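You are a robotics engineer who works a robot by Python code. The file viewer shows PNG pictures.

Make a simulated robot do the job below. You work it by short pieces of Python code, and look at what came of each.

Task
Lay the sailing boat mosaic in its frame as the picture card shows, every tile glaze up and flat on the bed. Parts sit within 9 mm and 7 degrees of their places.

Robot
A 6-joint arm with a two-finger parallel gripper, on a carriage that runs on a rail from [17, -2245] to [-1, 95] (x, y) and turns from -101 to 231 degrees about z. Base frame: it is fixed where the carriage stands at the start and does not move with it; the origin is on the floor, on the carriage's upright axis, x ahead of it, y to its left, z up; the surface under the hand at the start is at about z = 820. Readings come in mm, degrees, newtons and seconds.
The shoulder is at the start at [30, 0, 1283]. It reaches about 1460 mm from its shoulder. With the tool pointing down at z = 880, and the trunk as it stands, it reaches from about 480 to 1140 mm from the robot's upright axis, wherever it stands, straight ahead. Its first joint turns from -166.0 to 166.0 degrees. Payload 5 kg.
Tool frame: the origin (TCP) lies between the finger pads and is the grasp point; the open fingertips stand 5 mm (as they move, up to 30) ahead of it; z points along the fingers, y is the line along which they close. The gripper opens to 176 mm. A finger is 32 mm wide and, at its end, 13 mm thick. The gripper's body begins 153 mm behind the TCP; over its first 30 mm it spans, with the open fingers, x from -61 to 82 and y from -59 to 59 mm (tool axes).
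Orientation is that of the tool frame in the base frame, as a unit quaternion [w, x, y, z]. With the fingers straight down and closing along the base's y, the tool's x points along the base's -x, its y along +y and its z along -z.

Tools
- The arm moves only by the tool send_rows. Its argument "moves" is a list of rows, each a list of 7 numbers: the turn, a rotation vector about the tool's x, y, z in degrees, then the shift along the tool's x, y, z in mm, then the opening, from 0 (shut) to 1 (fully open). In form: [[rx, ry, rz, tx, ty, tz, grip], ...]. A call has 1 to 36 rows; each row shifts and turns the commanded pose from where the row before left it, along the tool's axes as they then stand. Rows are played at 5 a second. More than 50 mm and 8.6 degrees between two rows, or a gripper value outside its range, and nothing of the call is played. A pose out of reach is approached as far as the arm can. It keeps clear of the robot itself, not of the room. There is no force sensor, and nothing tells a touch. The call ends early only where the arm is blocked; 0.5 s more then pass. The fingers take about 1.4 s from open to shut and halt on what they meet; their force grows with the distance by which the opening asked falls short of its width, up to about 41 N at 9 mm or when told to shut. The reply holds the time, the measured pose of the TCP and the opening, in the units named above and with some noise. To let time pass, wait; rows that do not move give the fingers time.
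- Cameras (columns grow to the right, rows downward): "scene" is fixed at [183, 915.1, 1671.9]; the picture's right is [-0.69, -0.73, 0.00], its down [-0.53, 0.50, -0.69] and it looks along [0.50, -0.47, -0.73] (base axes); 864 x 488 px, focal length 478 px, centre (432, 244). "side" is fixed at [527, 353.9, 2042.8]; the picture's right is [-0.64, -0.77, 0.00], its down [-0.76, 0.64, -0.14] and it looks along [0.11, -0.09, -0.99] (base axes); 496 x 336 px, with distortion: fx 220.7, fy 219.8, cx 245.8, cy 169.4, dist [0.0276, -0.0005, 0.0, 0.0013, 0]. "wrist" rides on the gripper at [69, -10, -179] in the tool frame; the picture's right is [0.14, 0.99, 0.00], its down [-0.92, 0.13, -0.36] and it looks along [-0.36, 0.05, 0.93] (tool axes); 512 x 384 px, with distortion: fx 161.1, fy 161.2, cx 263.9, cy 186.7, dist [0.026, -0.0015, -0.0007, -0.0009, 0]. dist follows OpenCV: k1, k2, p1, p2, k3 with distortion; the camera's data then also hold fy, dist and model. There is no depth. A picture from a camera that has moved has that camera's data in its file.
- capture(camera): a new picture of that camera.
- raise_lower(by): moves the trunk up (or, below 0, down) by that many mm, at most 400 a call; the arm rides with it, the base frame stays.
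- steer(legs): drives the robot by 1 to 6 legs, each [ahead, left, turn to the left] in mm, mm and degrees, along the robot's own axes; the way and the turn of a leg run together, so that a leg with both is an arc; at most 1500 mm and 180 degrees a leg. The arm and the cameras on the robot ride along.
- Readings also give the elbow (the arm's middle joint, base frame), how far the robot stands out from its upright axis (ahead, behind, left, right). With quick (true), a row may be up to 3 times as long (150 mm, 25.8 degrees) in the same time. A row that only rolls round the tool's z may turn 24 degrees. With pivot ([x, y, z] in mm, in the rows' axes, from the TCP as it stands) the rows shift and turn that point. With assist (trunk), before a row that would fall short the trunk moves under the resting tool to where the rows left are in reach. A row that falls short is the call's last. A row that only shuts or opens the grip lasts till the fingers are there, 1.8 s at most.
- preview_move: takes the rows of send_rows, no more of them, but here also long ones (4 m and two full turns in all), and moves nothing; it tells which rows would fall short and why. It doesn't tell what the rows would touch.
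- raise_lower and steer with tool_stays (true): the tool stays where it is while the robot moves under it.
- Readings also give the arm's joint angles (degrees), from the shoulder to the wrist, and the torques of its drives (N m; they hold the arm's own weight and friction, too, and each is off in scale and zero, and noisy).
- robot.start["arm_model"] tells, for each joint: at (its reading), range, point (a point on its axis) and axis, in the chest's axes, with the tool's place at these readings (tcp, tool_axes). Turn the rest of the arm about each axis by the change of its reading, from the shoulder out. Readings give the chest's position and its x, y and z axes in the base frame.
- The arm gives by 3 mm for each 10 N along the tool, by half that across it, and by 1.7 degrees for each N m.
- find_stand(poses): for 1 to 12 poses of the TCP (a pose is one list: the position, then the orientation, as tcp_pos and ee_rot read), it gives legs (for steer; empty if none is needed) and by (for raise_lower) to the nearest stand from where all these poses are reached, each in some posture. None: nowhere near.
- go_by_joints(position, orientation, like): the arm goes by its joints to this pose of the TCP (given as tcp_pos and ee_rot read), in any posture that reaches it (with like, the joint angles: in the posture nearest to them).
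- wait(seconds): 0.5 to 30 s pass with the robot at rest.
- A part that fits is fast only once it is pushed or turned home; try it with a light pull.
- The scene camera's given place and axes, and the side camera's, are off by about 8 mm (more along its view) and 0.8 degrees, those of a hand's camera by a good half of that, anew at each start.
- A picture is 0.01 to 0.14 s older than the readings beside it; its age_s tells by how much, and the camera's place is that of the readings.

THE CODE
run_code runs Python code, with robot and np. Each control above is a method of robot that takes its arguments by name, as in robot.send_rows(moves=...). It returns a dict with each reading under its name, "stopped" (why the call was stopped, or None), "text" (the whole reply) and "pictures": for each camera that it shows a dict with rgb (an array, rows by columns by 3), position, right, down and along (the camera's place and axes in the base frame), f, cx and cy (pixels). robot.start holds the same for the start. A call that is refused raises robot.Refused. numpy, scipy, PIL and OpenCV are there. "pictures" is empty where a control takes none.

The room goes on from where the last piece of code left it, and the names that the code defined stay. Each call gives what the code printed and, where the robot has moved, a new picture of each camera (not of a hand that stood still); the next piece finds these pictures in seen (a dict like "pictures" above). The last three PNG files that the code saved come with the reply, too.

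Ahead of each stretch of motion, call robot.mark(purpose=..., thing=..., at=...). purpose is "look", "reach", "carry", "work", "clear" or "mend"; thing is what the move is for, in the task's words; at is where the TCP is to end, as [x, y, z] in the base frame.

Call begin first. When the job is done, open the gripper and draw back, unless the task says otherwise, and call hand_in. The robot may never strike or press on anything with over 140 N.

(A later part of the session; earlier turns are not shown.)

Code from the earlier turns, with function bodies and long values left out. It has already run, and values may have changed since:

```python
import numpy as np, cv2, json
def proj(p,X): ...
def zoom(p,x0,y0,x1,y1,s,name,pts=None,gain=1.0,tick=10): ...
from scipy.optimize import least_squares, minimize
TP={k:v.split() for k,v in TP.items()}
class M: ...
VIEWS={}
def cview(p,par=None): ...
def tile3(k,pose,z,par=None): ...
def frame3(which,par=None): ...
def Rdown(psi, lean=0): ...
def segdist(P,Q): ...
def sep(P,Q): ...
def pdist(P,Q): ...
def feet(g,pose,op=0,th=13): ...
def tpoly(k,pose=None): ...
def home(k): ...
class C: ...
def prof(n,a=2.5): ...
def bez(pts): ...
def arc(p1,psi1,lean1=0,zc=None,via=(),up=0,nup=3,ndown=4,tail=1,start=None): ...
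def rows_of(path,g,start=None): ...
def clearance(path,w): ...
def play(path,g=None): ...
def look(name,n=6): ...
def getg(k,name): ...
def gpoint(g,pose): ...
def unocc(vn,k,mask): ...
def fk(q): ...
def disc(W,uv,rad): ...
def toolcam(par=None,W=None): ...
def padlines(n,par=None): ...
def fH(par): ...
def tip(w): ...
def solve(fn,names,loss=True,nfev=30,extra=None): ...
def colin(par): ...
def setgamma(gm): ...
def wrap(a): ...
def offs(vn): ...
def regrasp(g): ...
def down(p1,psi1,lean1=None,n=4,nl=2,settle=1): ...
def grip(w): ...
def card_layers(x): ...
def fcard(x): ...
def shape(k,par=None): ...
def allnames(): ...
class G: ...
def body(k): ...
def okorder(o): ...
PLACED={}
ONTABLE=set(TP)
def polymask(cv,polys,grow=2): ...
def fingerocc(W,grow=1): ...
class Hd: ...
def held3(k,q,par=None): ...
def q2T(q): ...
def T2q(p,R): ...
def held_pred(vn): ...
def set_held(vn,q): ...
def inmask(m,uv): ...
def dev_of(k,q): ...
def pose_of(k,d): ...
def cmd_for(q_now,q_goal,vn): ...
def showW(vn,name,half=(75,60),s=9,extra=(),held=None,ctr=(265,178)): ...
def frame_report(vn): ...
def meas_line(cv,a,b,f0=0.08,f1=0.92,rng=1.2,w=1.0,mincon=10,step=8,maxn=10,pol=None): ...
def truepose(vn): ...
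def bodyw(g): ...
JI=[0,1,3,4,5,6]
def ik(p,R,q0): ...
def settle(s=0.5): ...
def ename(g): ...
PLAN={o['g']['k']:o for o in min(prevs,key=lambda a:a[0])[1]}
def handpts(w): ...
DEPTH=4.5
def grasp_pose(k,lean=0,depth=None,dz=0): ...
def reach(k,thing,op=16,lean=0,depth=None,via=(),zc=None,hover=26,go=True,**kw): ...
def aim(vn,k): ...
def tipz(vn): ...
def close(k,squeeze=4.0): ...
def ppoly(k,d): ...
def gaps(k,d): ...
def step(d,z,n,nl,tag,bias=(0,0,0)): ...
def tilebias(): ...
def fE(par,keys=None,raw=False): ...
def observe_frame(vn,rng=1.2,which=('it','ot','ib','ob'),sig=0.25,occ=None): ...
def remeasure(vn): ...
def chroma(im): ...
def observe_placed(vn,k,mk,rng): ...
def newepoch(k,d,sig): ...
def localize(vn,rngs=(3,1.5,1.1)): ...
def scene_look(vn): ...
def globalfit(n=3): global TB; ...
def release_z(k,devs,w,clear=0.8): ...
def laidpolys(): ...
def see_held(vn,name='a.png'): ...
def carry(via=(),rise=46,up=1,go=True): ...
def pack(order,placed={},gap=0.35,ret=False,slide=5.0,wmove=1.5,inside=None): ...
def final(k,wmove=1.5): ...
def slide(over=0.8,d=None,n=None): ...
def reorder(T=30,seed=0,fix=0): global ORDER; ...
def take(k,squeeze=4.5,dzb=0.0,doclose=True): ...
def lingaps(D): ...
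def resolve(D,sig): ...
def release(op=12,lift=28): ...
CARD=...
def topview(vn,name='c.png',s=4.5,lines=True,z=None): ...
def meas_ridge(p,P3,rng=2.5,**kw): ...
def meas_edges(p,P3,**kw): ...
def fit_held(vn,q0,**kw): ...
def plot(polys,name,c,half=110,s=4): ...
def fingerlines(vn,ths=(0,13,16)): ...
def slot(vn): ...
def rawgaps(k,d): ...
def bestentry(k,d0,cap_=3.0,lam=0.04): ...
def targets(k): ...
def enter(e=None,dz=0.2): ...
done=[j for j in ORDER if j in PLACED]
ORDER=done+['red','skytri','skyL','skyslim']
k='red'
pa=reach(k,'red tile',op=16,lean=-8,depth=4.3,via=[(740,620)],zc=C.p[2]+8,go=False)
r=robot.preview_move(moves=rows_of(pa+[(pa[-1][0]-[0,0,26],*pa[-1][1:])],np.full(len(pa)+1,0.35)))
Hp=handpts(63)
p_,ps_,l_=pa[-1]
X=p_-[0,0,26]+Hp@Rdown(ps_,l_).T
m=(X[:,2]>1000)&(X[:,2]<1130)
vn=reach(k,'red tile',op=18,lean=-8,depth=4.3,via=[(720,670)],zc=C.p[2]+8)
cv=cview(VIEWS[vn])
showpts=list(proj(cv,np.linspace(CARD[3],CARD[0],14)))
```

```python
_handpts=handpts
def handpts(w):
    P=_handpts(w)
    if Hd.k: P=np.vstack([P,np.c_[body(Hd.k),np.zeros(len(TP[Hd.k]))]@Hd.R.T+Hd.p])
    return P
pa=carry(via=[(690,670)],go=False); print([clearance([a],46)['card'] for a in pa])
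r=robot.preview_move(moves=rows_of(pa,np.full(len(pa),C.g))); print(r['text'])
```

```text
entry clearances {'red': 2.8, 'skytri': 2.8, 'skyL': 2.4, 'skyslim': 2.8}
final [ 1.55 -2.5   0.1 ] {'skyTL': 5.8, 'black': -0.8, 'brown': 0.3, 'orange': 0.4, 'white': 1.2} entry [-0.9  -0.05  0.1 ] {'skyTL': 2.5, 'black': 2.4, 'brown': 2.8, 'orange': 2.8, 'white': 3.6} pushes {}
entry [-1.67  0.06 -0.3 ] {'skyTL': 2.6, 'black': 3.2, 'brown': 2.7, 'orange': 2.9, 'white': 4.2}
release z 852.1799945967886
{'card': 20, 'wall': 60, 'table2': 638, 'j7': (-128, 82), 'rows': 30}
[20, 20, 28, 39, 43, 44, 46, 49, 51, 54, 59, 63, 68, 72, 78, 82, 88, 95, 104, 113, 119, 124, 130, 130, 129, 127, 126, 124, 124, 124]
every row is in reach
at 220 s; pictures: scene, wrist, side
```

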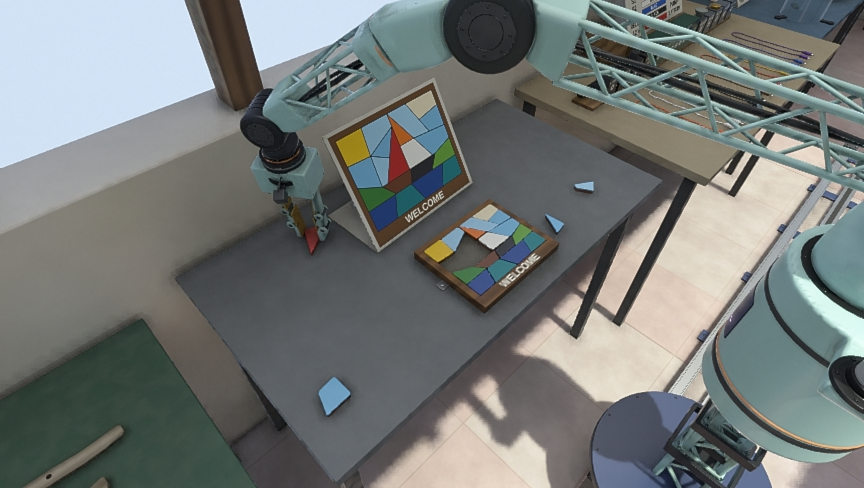

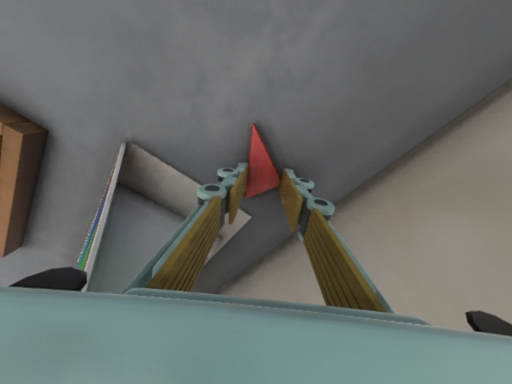

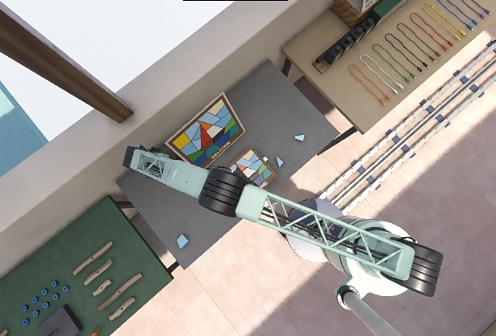

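```python
carry(via=[(690,670)]); print(C.r['joint angles'],Hd.q)
```

```text
entry clearances {'red': 2.8, 'skytri': 2.8, 'skyL': 2.4, 'skyslim': 2.8}
final [ 1.55 -2.5   0.1 ] {'skyTL': 5.8, 'black': -0.8, 'brown': 0.3, 'orange': 0.4, 'white': 1.2} entry [-0.9  -0.05  0.1 ] {'skyTL': 2.5, 'black': 2.4, 'brown': 2.8, 'orange': 2.8, 'white': 3.6} pushes {}
entry [-1.67  0.06 -0.3 ] {'skyTL': 2.6, 'black': 3.2, 'brown': 2.7, 'orange': 2.9, 'white': 4.2}
release z 852.1799945967886
{'card': 20, 'wall': 60, 'table2': 638, 'j7': (-128, 82), 'rows': 30}
t 225.8 cmd [639.14 297.81 886.52] psi 146.4 err [-3.14 -0.41 -3.92] rot [-0.01  0.03  0.01] grip 45.6 (asked 41.2) tq [-0.08, -76.18, 0.59, -5.57, -0.19, 0.74, 0.27]
H_red: 76 pts rms 0.74 n [ 0.58 -2.02 -0.61  0.08 -0.14 -0.15] off [-0.54 -0.88 -3.67] 0.02 tilt [ 0.04 -0.06]
  slip [ 0.41 -0.19  0.07] held 26 pts, edges [-0.13, 0.04, 0.01] bias [-0.13  0.54] rms 0.27 pad [0.11 0.04]
  dev [-1.17  0.88 -0.33] gaps {'skyTL': 2.2, 'black': 3.3, 'brown': 3.5, 'orange': 2.3, 'white': 3.7} top z 857.98 release z 852.18
[-15.7, 50.3, 0.0, 117.6, 19.5, 18.3, -149.6] [647.51 299.77 -90.2  857.98   0.07  -0.21]
at 226 s; pictures: scene, wrist, side, a.png
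```

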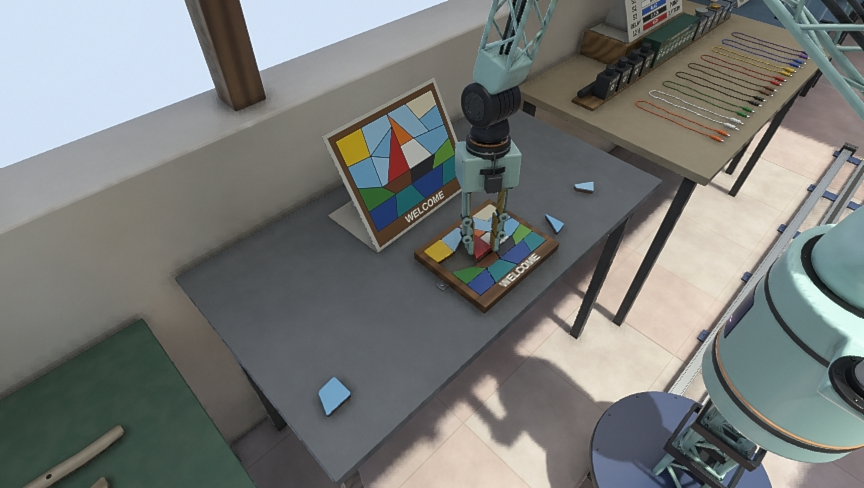

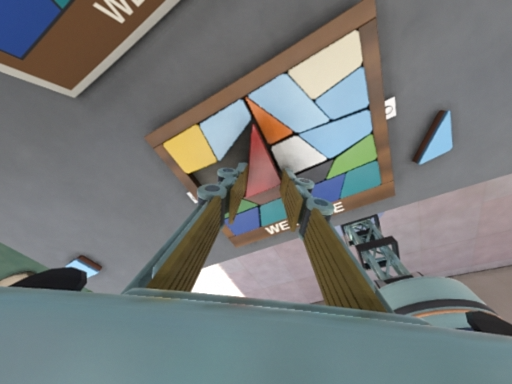

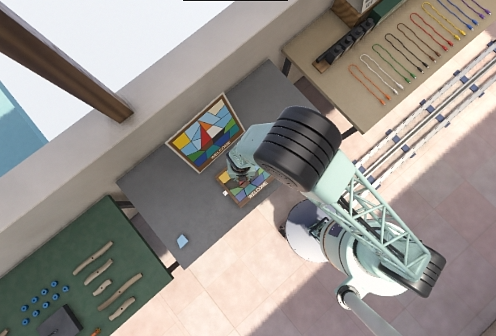

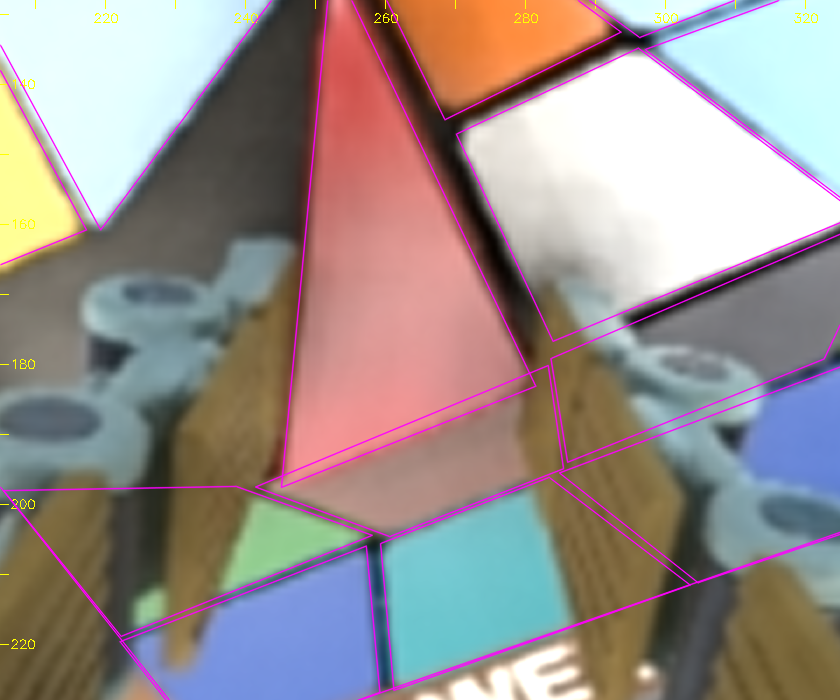

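```python
enter([-1.7,0.2,-0.3],dz=0.8)
```

```text
step [-0.64  0.54 -6.98] 0.05
t 226.8 cmd [638.5  298.35 879.53] psi 146.5 err [-2.5   0.55 -2.23] rot [-0.04 -0.08 -0.04] grip 45.6 (asked 41.2) tq [-1.19, -76.15, 1.38, -4.13, -0.37, 0.88, 0.33]
I_red: 77 pts rms 0.75 n [ 1.37 -1.66 -0.9   0.15 -0.06 -0.02] off [-0.69 -1.04 -2.24] -0.05 tilt [ 0.01 -0.09]
  slip [-0.04  0.03 -0.02] held 26 pts, edges [-0.12, 0.05, -0.0] bias [-0.12  0.48] rms 0.25 pad [0.1  0.06]
  dev [-1.59  0.06 -0.35] gaps {'skyTL': 2.8, 'black': 3.2, 'brown': 2.6, 'orange': 2.7, 'white': 4.1} top z 852.43 release z 852.18
missed by [ 0.11 -0.14 -0.05] -0.55
at 227 s; pictures: scene, wrist, side, a.png
```

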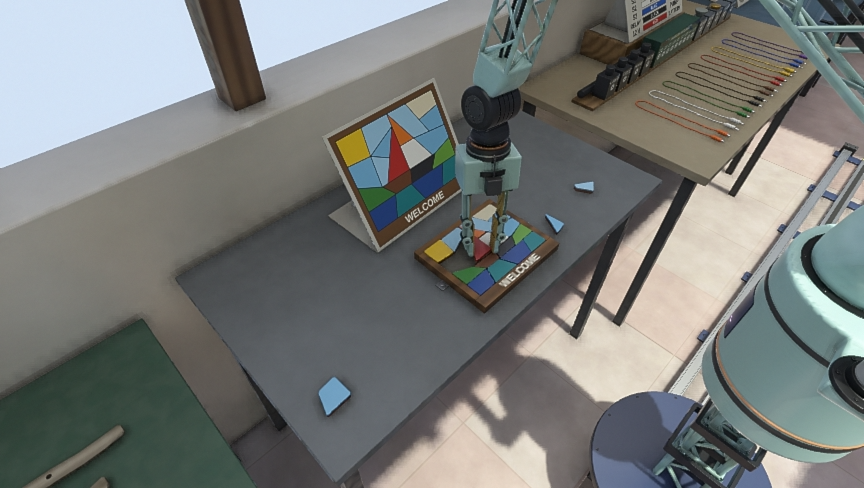

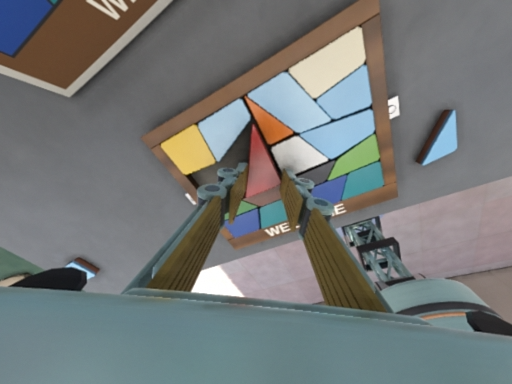

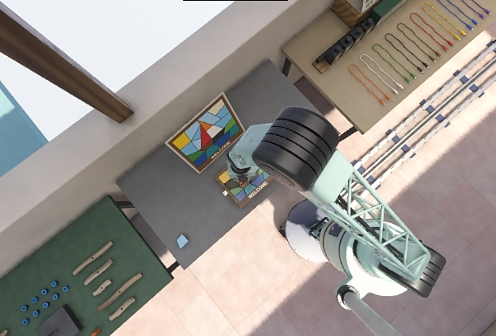

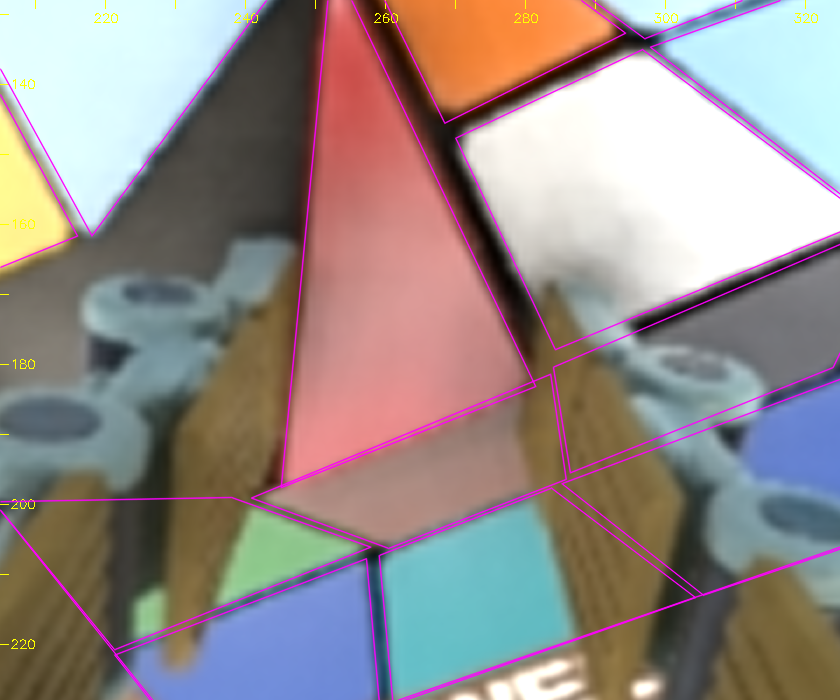

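```python
def snug(k,dirn,d0,g=0.25,rw=1.0):
    s=minimize(lambda x:-np.dot(dirn,x[:2])+rw*x[2]**2+5*(np.maximum(g-rawgaps(k,x),0)**2).sum()*10,d0,method='Nelder-Mead',options=dict(xatol=.02,fatol=.002,initial_simplex=np.vstack([d0,d0+np.diag([1,1,.3])])))
    print('snug',s.x,gaps(k,s.x)); return s.x
d=snug(k,[.83,-.55],np.zeros(3))
f,s=pack(ORDER,{**PLACED,k:d},wmove=50,ret=True); print({j:round(float(s[j][2]),1) for j in ORDER[-3:]})
slide(over=0.6,d=d)
```

```text
snug [ 2.23 -1.59  0.36] {'skyTL': 4.9, 'black': 0.2, 'brown': 0.9, 'orange': 0.2, 'white': 0.2}
{'skytri': 2.8, 'skyL': 2.7, 'skyslim': 2.8}
step [-1.78 -4.59  0.  ] 1.36
t 227.6 cmd [636.73 293.75 879.53] psi 147.8 err [-3.03 -0.55 -2.53] rot [-0.07 -0.11  0.05] grip 45.6 (asked 41.2) tq [-0.68, -74.61, 0.21, -5.1, -0.41, 0.36, 0.19]
J_red: 77 pts rms 0.73 n [ 0.94 -0.44  0.04  0.05 -0.15 -0.07] off [-0.86 -1.1  -2.12] 0.07 tilt [0.11 0.03]
  slip [-0.15  0.16  0.1 ] held 24 pts, edges [-0.1, 0.04, -0.04] bias [-0.16  0.4 ] rms 0.24 pad [ 0.06 -0.04]
  dev [ 2.66 -2.13  0.48] gaps {'skyTL': 5.5, 'black': -0.2, 'brown': 0.2, 'orange': -0.1, 'white': -0.3} top z 852.53 release z 852.18
missed by [-0.12 -0.31  0.11] 0.1
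at 228 s; pictures: scene, wrist, side, a.png
```

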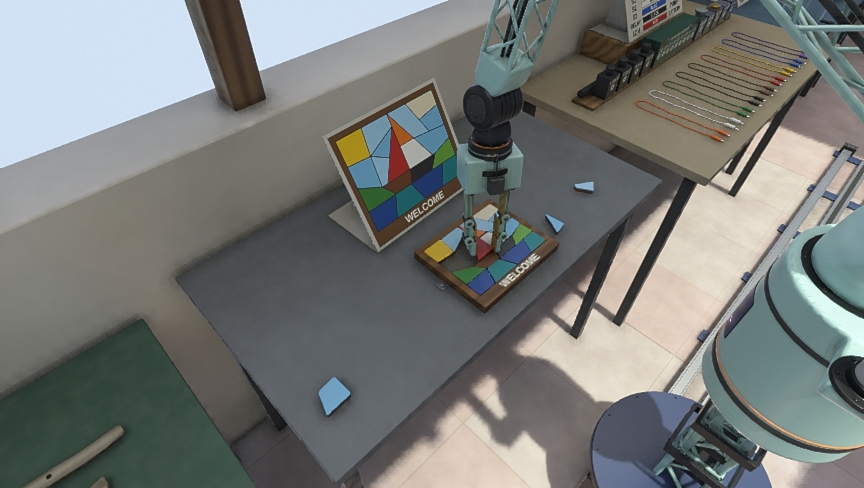

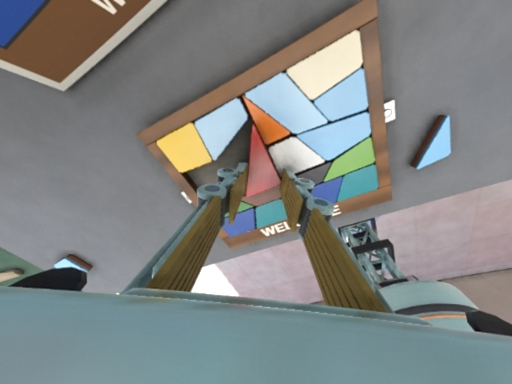

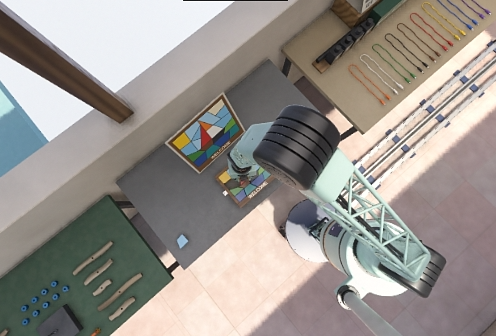

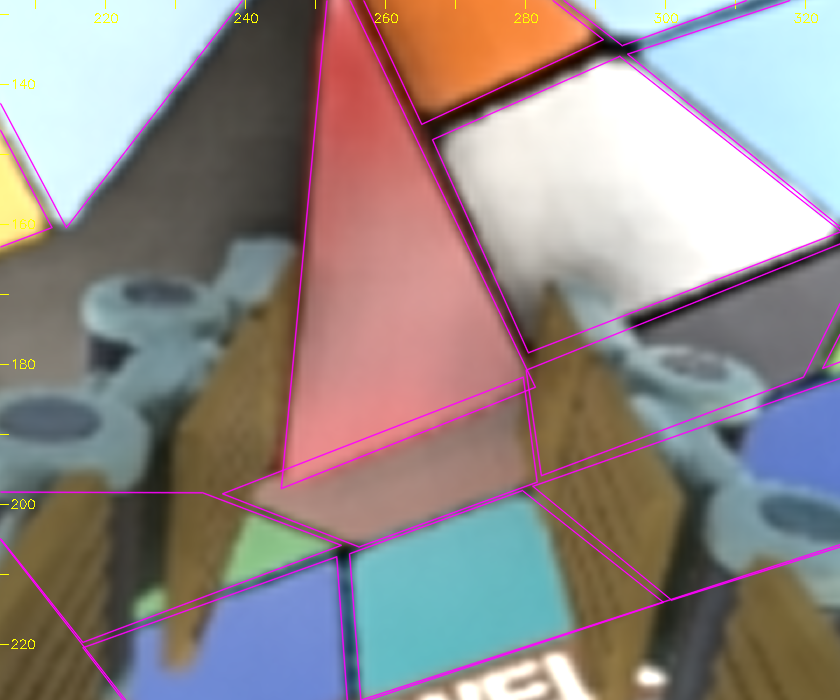

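```python
release(); topview('R_red','c.png')
k='skytri'; print(PLAN[k]); plot([(tile3(j,M.par['t_'+j],0),'blue') for j in ONTABLE]+[(frame3('ot'),'brown'),(CARD,'green')]+[(F,'red') for F in feet(PLAN[k]['g'],M.par['t_'+k],op=8)],'a.png',M.par['t_'+k],half=100,s=3)
```

```text
t 229.9 cmd [636.73 293.75 907.53] psi 147.8 err [-2.73  1.45 -1.43] rot [-0.24 -0.29  0.05] grip 57.7 (asked 57.6) tq [0.76, -71.48, -0.4, -5.93, -0.13, 0.58, 0.24]
R_red: 82 pts rms 0.69 n [ 1.09 -0.81 -0.11  0.02 -0.15 -0.02] off [-1.2  -0.28 -1.17] 0.10 tilt [ 0.04 -0.14]
  laid tiles changed {'red': [0.6, -0.4, -0.0]}
red lies at [ 3.23 -2.52  0.43] {'skyTL': 6.1, 'black': -0.7, 'brown': -0.1, 'orange': -0.5, 'white': -0.5}
{'g': {'k': 'skytri', 'i': 2, 's': np.float64(3.0), 'an': np.float64(-157.61986494804043), 'w': np.float64(31.263433516241243), 'cen': array([-0.76, -6.04]), 'marg': np.float64(10.737241444611959), 'wedge': 0, 'par': np.False_, 'xc': np.float64(7.262758555388041), 'ab': (np.float64(-12.0), np.float64(18.0)), 'full': np.float64(31.263433516241243), 'off': np.float64(5.131379277694021), 'q': np.float64(8.400586216691794), 'wb': np.float64(31.4324509348674)}, 'psi': np.float64(-27.97871572138328), 'psi2': np.float64(-67.21968854560325), 'room': np.float64(26.953108258142777), 'card': 211, 'wall': 466, 'cost': np.float64(-67.20468973353435)}
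at 230 s; pictures: scene, wrist, side, b.png, c.png, a.png
```

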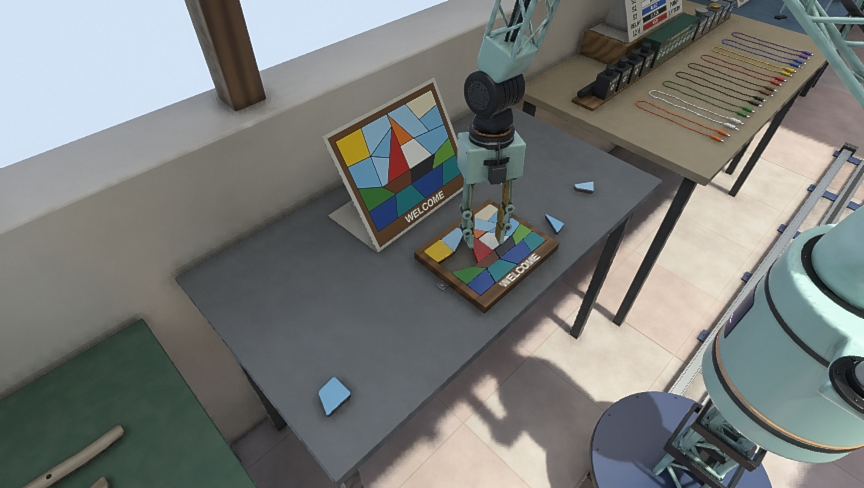

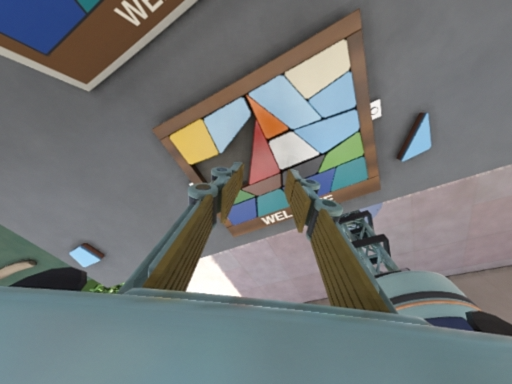

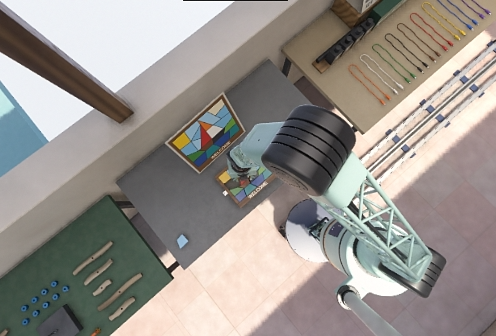

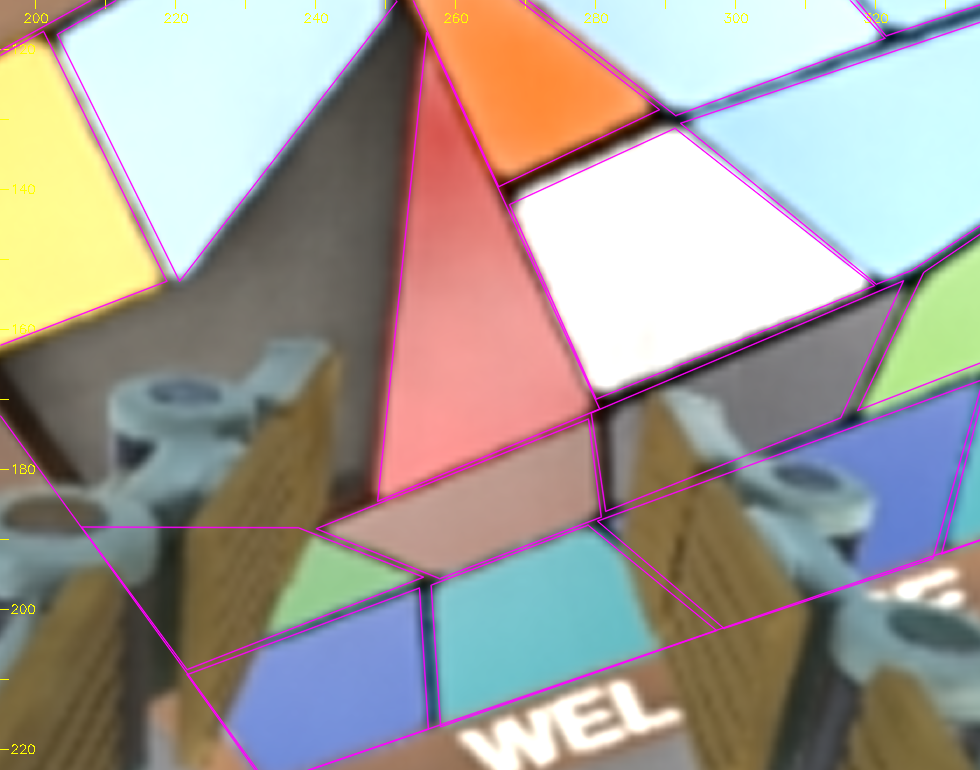

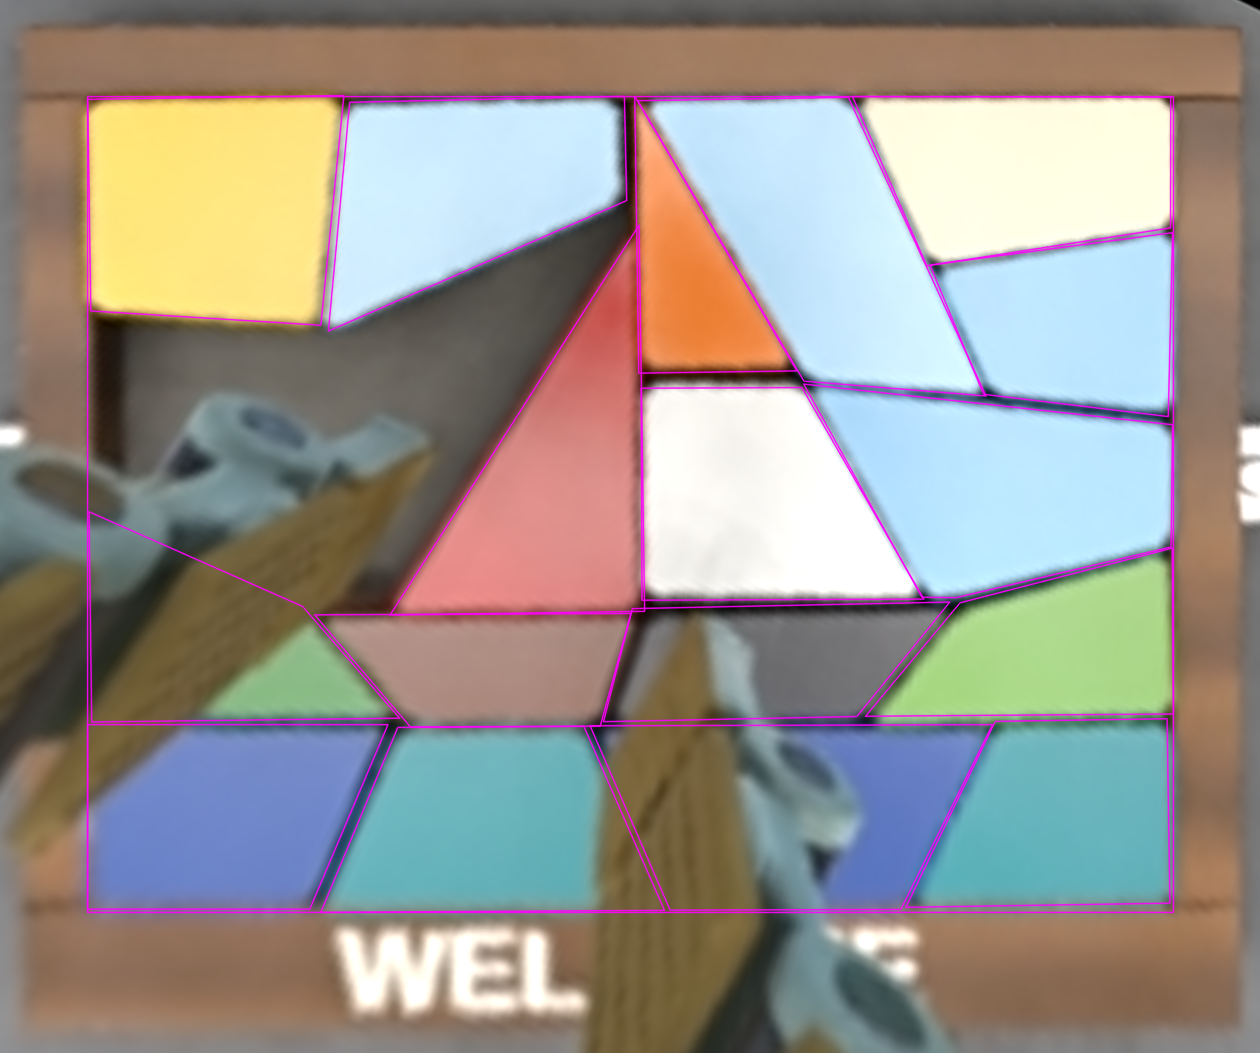

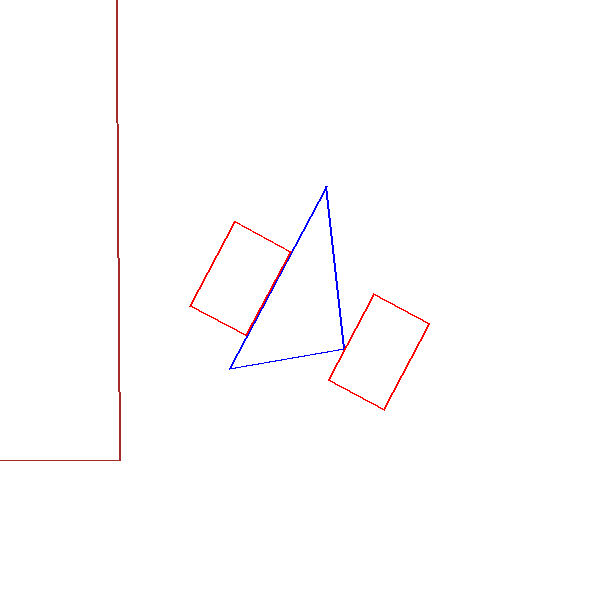

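```python
print([ (j.get('range')) for j in robot.start['arm_model']['joints']] if 'joints' in robot.start['arm_model'] else robot.start['arm_model'])
PLAN[k]['psi']=152; PLAN[k]['psi2']=113
pa=reach(k,'sky-blue triangle',op=16,zc=C.p[2]+1,go=False)
r=robot.preview_move(moves=rows_of(pa+[(pa[-1][0]-[0,0,26],*pa[-1][1:])],np.full(len(pa)+1,0.3))); print(r['text'])
q0=np.array(C.r['joint angles'])
for p_,ps_,l_ in pa+[(pa[-1][0]-[0,0,26],*pa[-1][1:])]:
    x=ik(p_,Rdown(ps_,l_),q0); q0=q0.copy(); q0[JI]=x; print(p_.round(0),q0.round(0))
```

```text
{'at': [17.9, 26.48, 0.0, 115.56, -0.01, 37.96, -17.89], 'range': [[-164.0, 164.0], [-84.0, 118.0], [0.0, 0.0], [2.0, 147.0], [-164.0, 164.0], [-115.0, 115.0], [-172.0, 172.0]], 'point': [[30.0, 0.0, -178.0], [30.0, 0.0, 0.0], [112.7, -26.7, 174.4], [343.9, -101.4, 561.4], [465.8, -140.7, 470.4], [653.1, -201.2, 218.2], [653.1, -201.2, 148.2]], 'axis': [[0.0, 0.0, -1.0], [0.3073, 0.9516, 0.0], [0.0, 0.0, 0.0], [0.3073, 0.9516, 0.0], [0.5854, -0.189, -0.7884], [0.3072, 0.9516, -0.0001], [0.0, -0.0001, -1.0]], 'slides': [False, False, False, False, False, False, False], 'tcp': [653.1, -201.2, -114.8], 'tool_axes': [[-1.0, 0.0, 0.0], [0.0, 1.0, -0.0001], [0.0, -0.0001, -1.0]]}
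{'card': 159, 'wall': 339, 'table2': 414, 'j7': (-153, -130), 'rows': 10} at the grasp {'card': 222, 'wall': 430, 'table2': 415, 'j7': (-153, -153), 'rows': 1}
every row is in reach
[635. 289. 908.] [ -15.   48.    0.  118.   17.   20. -149.]
[628. 264. 908.] [ -14.   47.    0.  121.   17.   17. -151.]
[616. 225. 909.] [ -11.   47.    0.  124.   15.   14. -153.]
[604. 186. 909.] [  -8.   46.    0.  127.   14.   10. -156.]
[591. 148. 909.] [  -5.   46.    0.  130.   12.    7. -158.]
[579. 109. 906.] [  -2.   45.    0.  133.   11.    3. -161.]
[572.  84. 896.] [   1.   46.    0.  134.  -13.   -0. -139.]
[570.  79. 885.] [   1.   47.    0.  134.   -0.   -2. -153.]
[570.  79. 883.] [   1.   48.    0.  134.   -0.   -2. -153.]
[570.  79. 883.] [   1.   48.    0.  134.   -0.   -2. -153.]
[570.  79. 857.] [   1.   51.    0.  134.   -0.   -4. -153.]
at 230 s; pictures: scene, wrist, side
```

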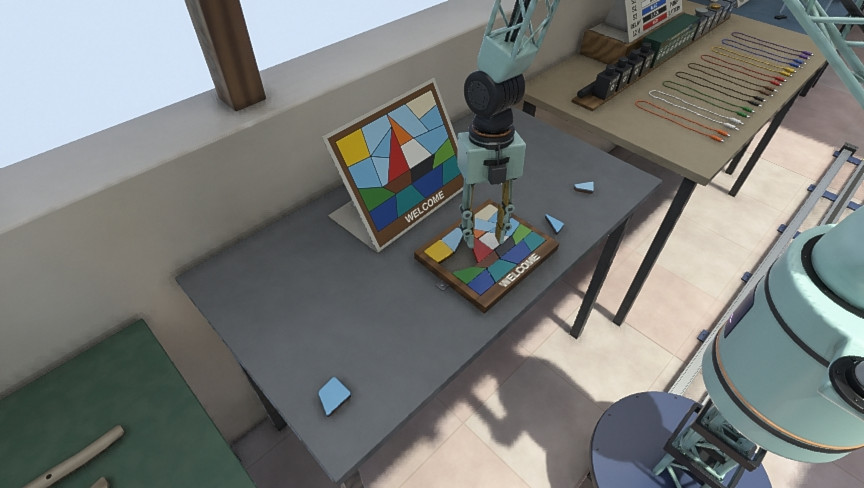

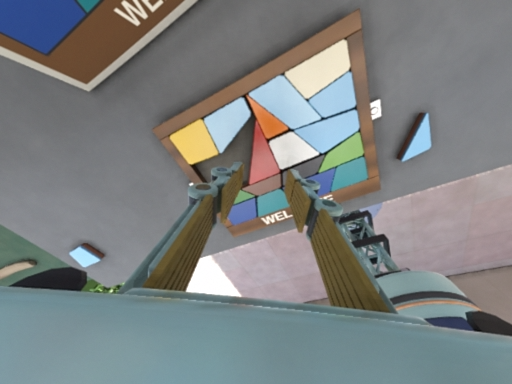

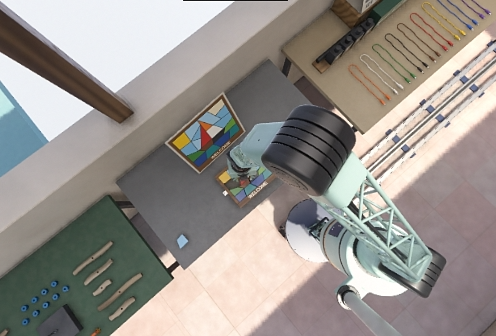

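```python
ln=np.r_[-8*(1-prof(4,1.5)),np.zeros(len(pa)-4)]
pa=[(a[0],a[1],l) for a,l in zip(pa,ln)]; g=PLAN[k]['g']; w=g['wb']+16
gs=np.full(len(pa),w/176); gs[:2]=C.g
robot.mark(purpose='reach',thing='sky-blue triangle',at=(pa[-1][0]-[0,0,26]).round().tolist())
play(pa,gs); C.thing='sky-blue triangle'; C.k=k; C.depth=DEPTH; vn='A_'+k; look(vn); aim(vn,k); print(C.r['joint angles'])
```

```text
t 232.3 cmd [570.28  79.1  882.54] psi 152.1 err [-1.48 -0.5  -0.34] rot [ 0.11 -0.03 -0.16] grip 47.5 (asked 47.4) tq [-0.56, -67.05, -0.42, -1.76, -0.58, 0.38, 0.58]
A_skytri: 80 pts rms 0.86 n [-0.74  0.48  0.1   0.1   0.08  0.01] off [ 1.03 -0.88 -1.28] -0.11 tilt [-0.    0.07]
tile moved by [ 0.06 -0.15  0.02] res [-0.1 -0.3 -0.4 -0.3 -0.4 -0.   0.2  0.2  0.   0.1  0.2  0.2  0.2  0.1 -0. ] off (array([ 0.99, -0.94, -1.32]), np.float64(-0.10683803432527839))
[1.4, 47.8, 0.0, 134.1, -2.4, -1.9, -151.0]
at 232 s; pictures: scene, wrist, side, a.png
```

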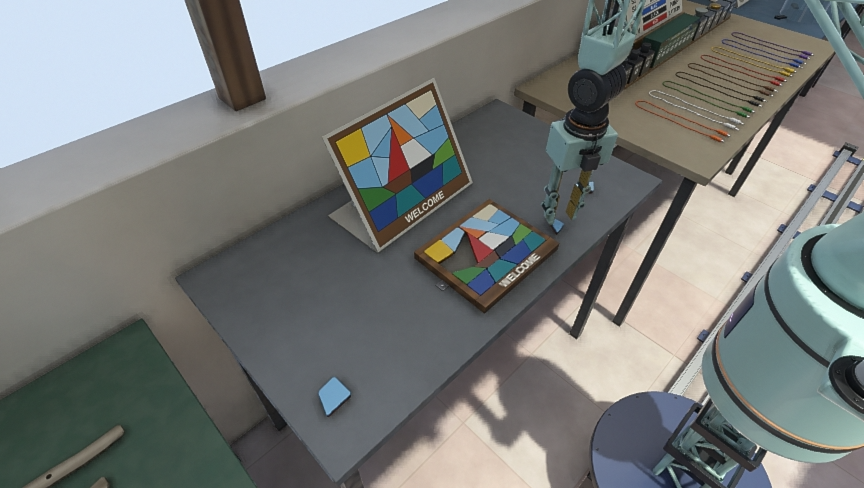

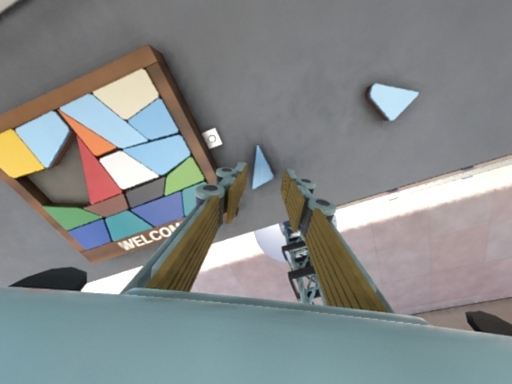

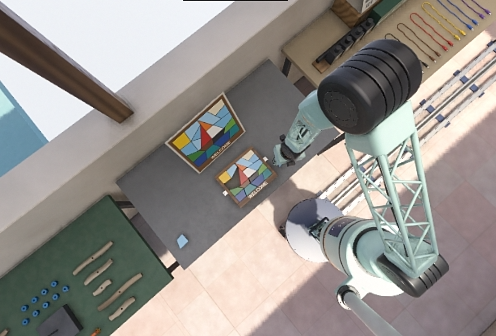

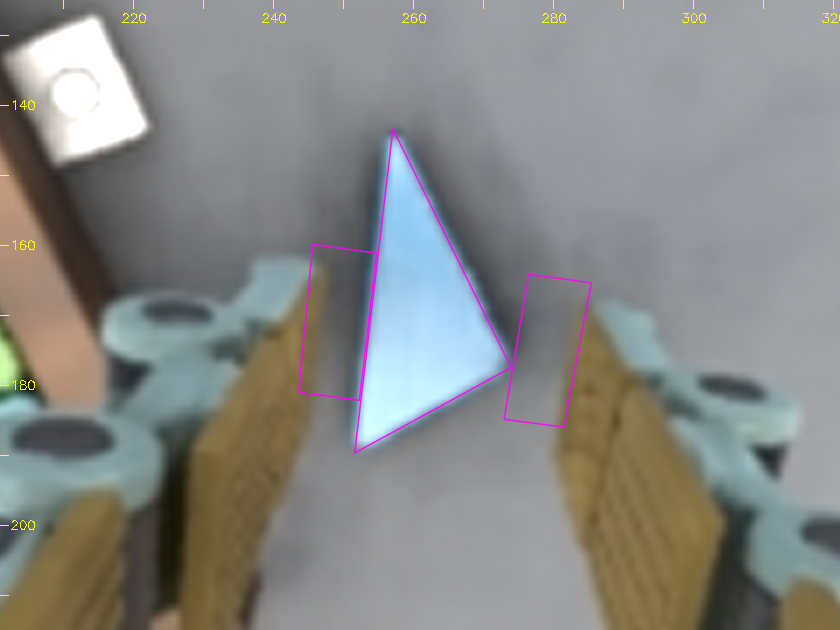

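```python
take('skytri')
```

```text
t 233.4 cmd [569.34  79.89 857.86] psi 152.3 err [-0.54 -0.19 -3.66] rot [0.03 0.11 0.44] grip 47.9 (asked 47.4) tq [-1.29, -68.77, -0.68, 1.53, -0.34, 0.18, 0.36]
B_skytri: 73 pts rms 0.75 n [-0.02 -0.15  0.83  0.16  0.06 -0.07] off [ 0.71 -0.26 -3.05] 0.33 tilt [0.04 0.12]
at the grasp: error (tool axes) [-0.5  -0.48  1.72] yaw 0.43 depth 6.22
t 234.2 cmd [569.34  79.89 857.86] psi 152.3 err [-0.54 -0.29 -3.56] rot [0.03 0.11 0.44] grip 29.8 (asked 25.9) tq [-1.78, -67.64, 0.0, -0.46, -0.23, 0.3, 0.23]
width model 31.43 read 29.8
shifted by [ 0.26 -0.35  0.37] held 18 pts, edges [0.05, 0.02, -0.18] bias [0.17 0.33] rms 0.15 pad [0.11 0.06] depth 6.05
at 234 s; pictures: scene, wrist, side, a.png
```

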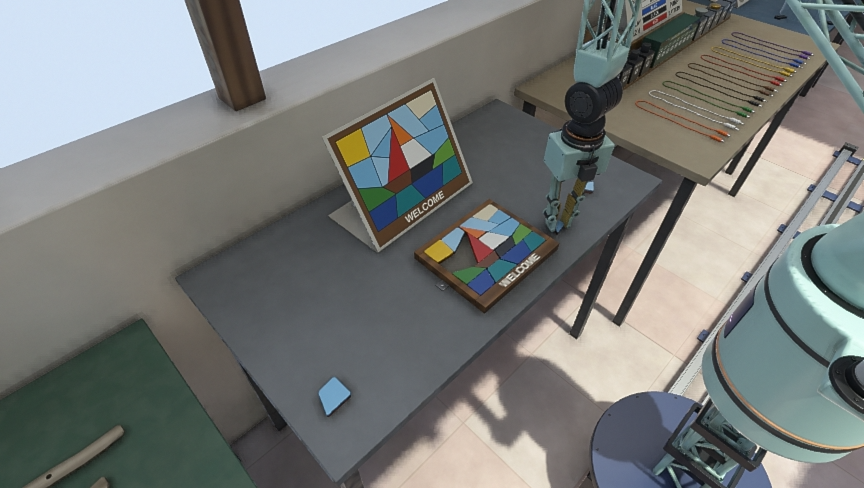

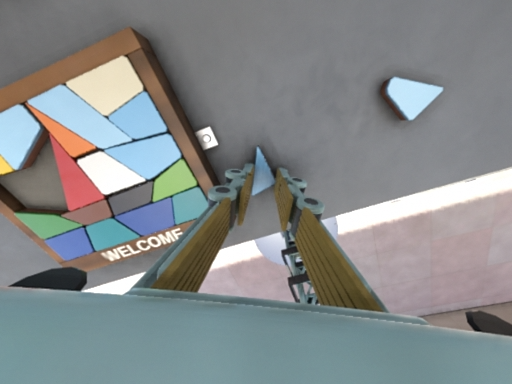

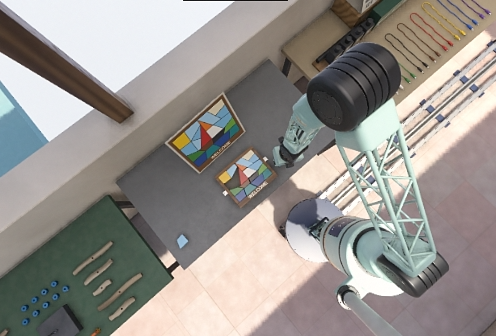

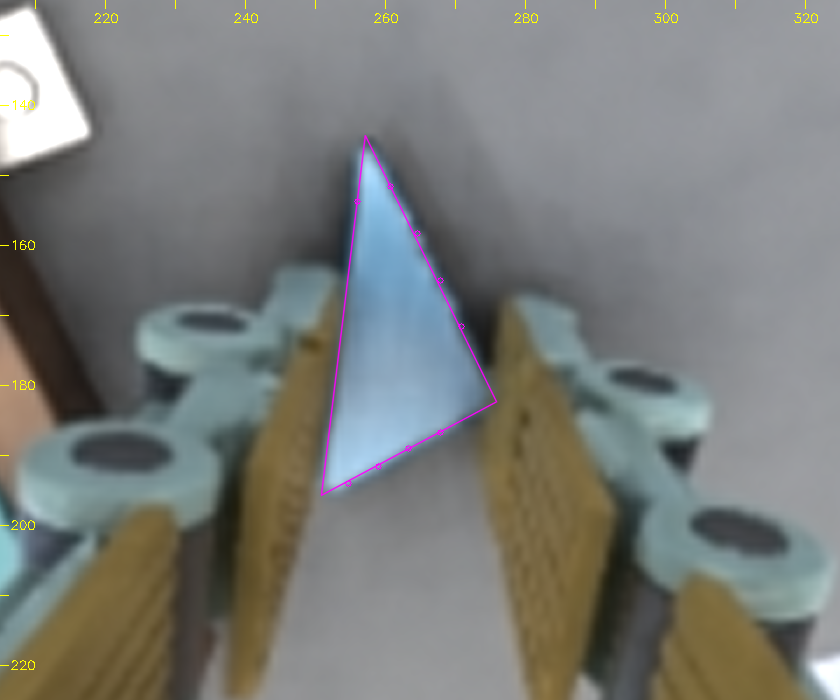

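```python
carry(up=2,rise=46)
```

```text
entry clearances {'skytri': 2.8, 'skyL': 2.8, 'skyslim': 2.8}
final [ 2.95  1.53 -0.  ] {'yellow': 4.9, 'skyTL': 0.4, 'orange': -0.3, 'red': 2.6} entry [ 0.23 -2.24  0.  ] {'yellow': 4.7, 'skyTL': 2.8, 'orange': 2.4, 'red': 2.8} pushes {}
entry [-0.53 -2.65  0.66] {'yellow': 5.4, 'skyTL': 3.6, 'orange': 3.7, 'red': 3.7}
release z 851.1586208798894
{'card': 115, 'wall': 356, 'table2': 424, 'j7': (-153, -95), 'rows': 12}
t 236.8 cmd [672.   315.54 885.09] psi 113.8 err [-1.1  -1.34 -1.19] rot [-0.06 -0.1   0.19] grip 29.5 (asked 25.9) tq [-0.72, -74.06, -0.1, -6.62, -0.33, 0.2, 0.32]
H_skytri: 45 pts rms 0.75 n [ 1.2  -1.56  0.33  0.02 -0.14 -0.07] off [-0.49 -2.1  -2.39] 0.31 tilt [ 0.08 -0.17]
  slip [-0.12 -0.31 -0.1 ] held 18 pts, edges [0.09, 0.09, -0.17] bias [0.38 0.6 ] rms 0.13 pad [0.19 0.16]
  dev [ 1.31 -2.52  0.6 ] gaps {'yellow': 6.1, 'skyTL': 4.1, 'orange': 1.8, 'red': 2.2} top z 859.24 release z 851.16
at 237 s; pictures: scene, wrist, side, a.png
```

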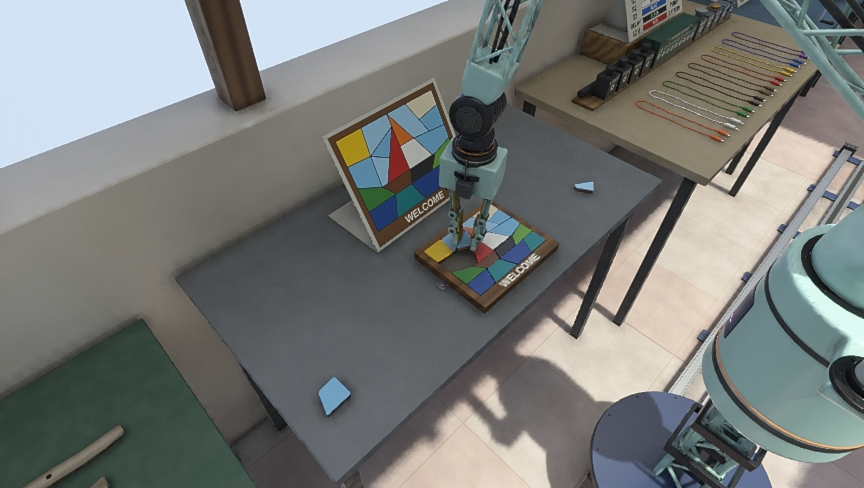

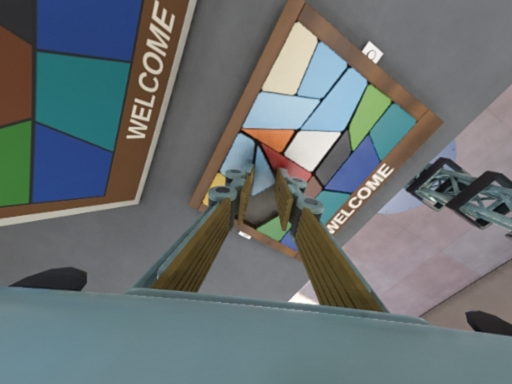

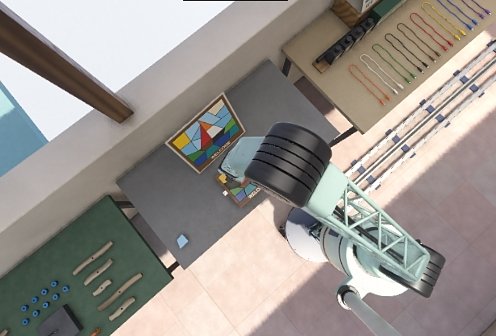

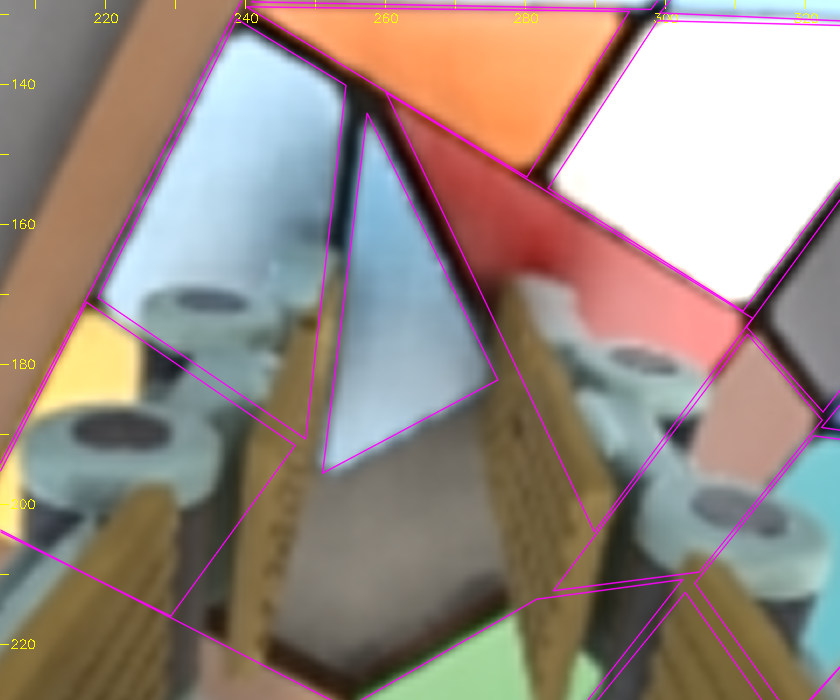

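```python
enter([-0.6,-2.7,0.6],dz=0.3)
```

```text
step [-0.13  1.69 -8.87] 0.0
t 237.7 cmd [671.87 317.23 876.23] psi 113.8 err [-2.57 -0.63 -0.83] rot [0.   0.   0.19] grip 29.5 (asked 25.9) tq [-1.09, -75.53, 1.64, -6.35, -0.32, 0.21, 0.36]
I_skytri: 46 pts rms 0.74 n [-0.71  0.45 -0.11 -0.13 -0.16 -0.13] off [-0.35 -0.86 -1.18] 0.32 tilt [ 0.08 -0.15]
  slip [-0.02  0.09  0.06] held 18 pts, edges [0.09, 0.06, -0.19] bias [0.36 0.47] rms 0.13 pad [0.18 0.1 ]
  dev [-1.71 -2.5   0.63] gaps {'yellow': 4.8, 'skyTL': 3.0, 'orange': 4.9, 'red': 4.8} top z 851.58 release z 851.16
missed by [-1.11  0.2   0.03] 0.12
at 238 s; pictures: scene, wrist, side, a.png
```

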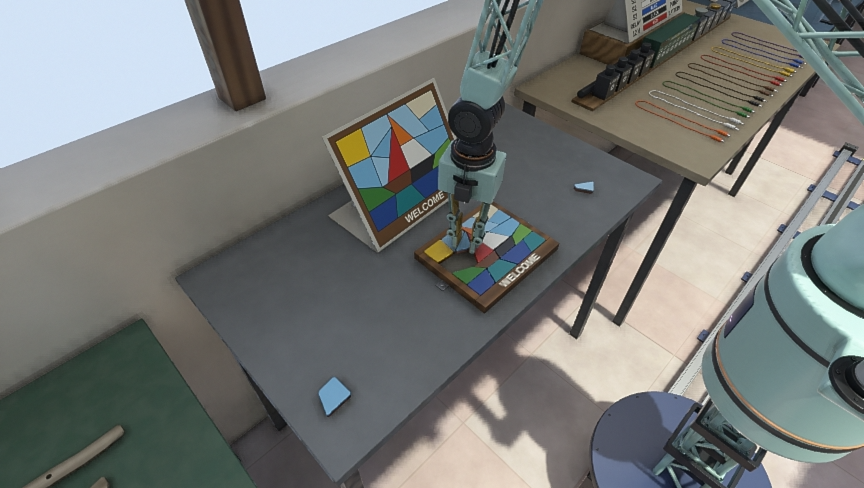

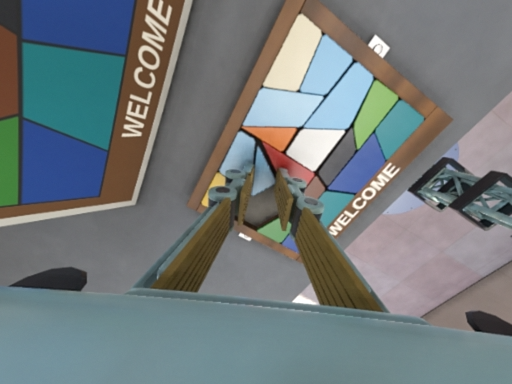

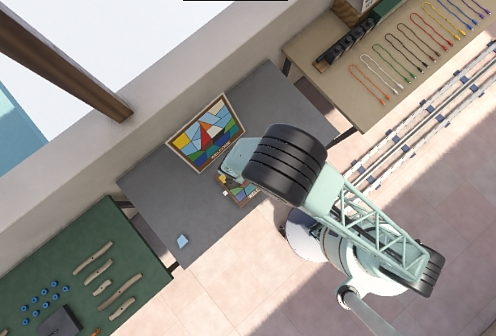

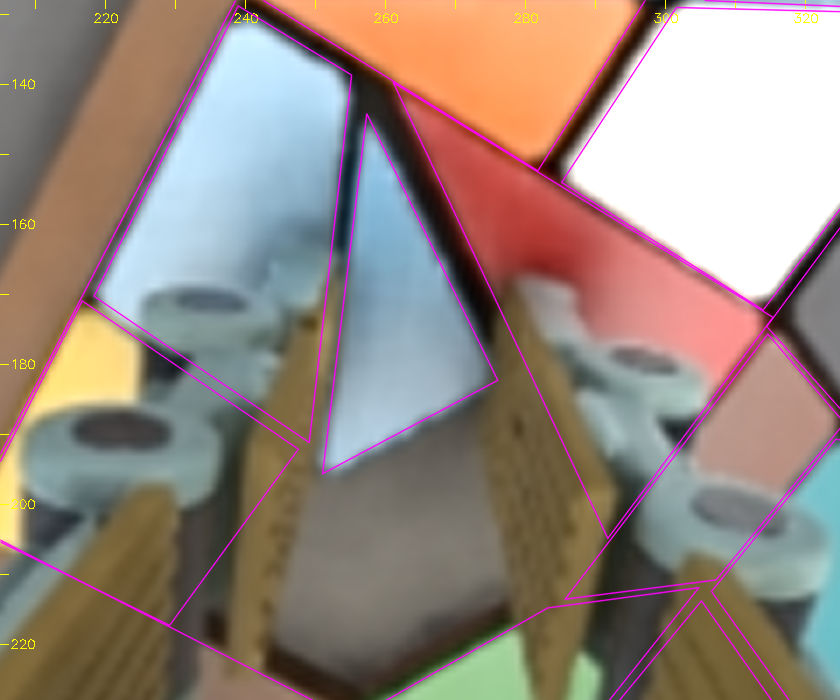

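```python
d=snug(k,[.5,.87],np.array([2,1,0.]),rw=2)
f,s=pack(ORDER,{**PLACED,k:d},wmove=50,ret=True); print({j:round(float(s[j][2]),1) for j in ORDER[-2:]})
slide(over=0.7,d=d)
```

```text
snug [2.67 2.08 0.39] {'yellow': 4.7, 'skyTL': 0.2, 'orange': 0.2, 'red': 3.6}
{'skyL': 2.8, 'skyslim': 2.8}
step [ 5.14 -4.78 -0.02] -0.46
t 238.6 cmd [677.01 312.46 876.21] psi 113.3 err [-2.31  1.14 -1.31] rot [ 0.03 -0.16  0.18] grip 29.5 (asked 25.9) tq [-1.63, -75.85, 0.33, -5.51, -0.07, 0.34, 0.26]
J_skytri: 46 pts rms 0.76 n [ 0.37 -0.38 -0.82 -0.05 -0.17 -0.14] off [-0.88 -0.46 -1.03] 0.27 tilt [ 0.17 -0.19]
  slip [-0.04 -0.08 -0.05] held 17 pts, edges [0.07, 0.08, -0.35] bias [0.33 0.57] rms 0.12 pad [0.24 0.15]
  dev [2.84 2.01 0.34] gaps {'yellow': 4.8, 'skyTL': 0.3, 'orange': 0.0, 'red': 3.4} top z 851.7 release z 851.16
missed by [-0.31 -0.57 -0.05] 0.15
at 239 s; pictures: scene, wrist, side, a.png
```

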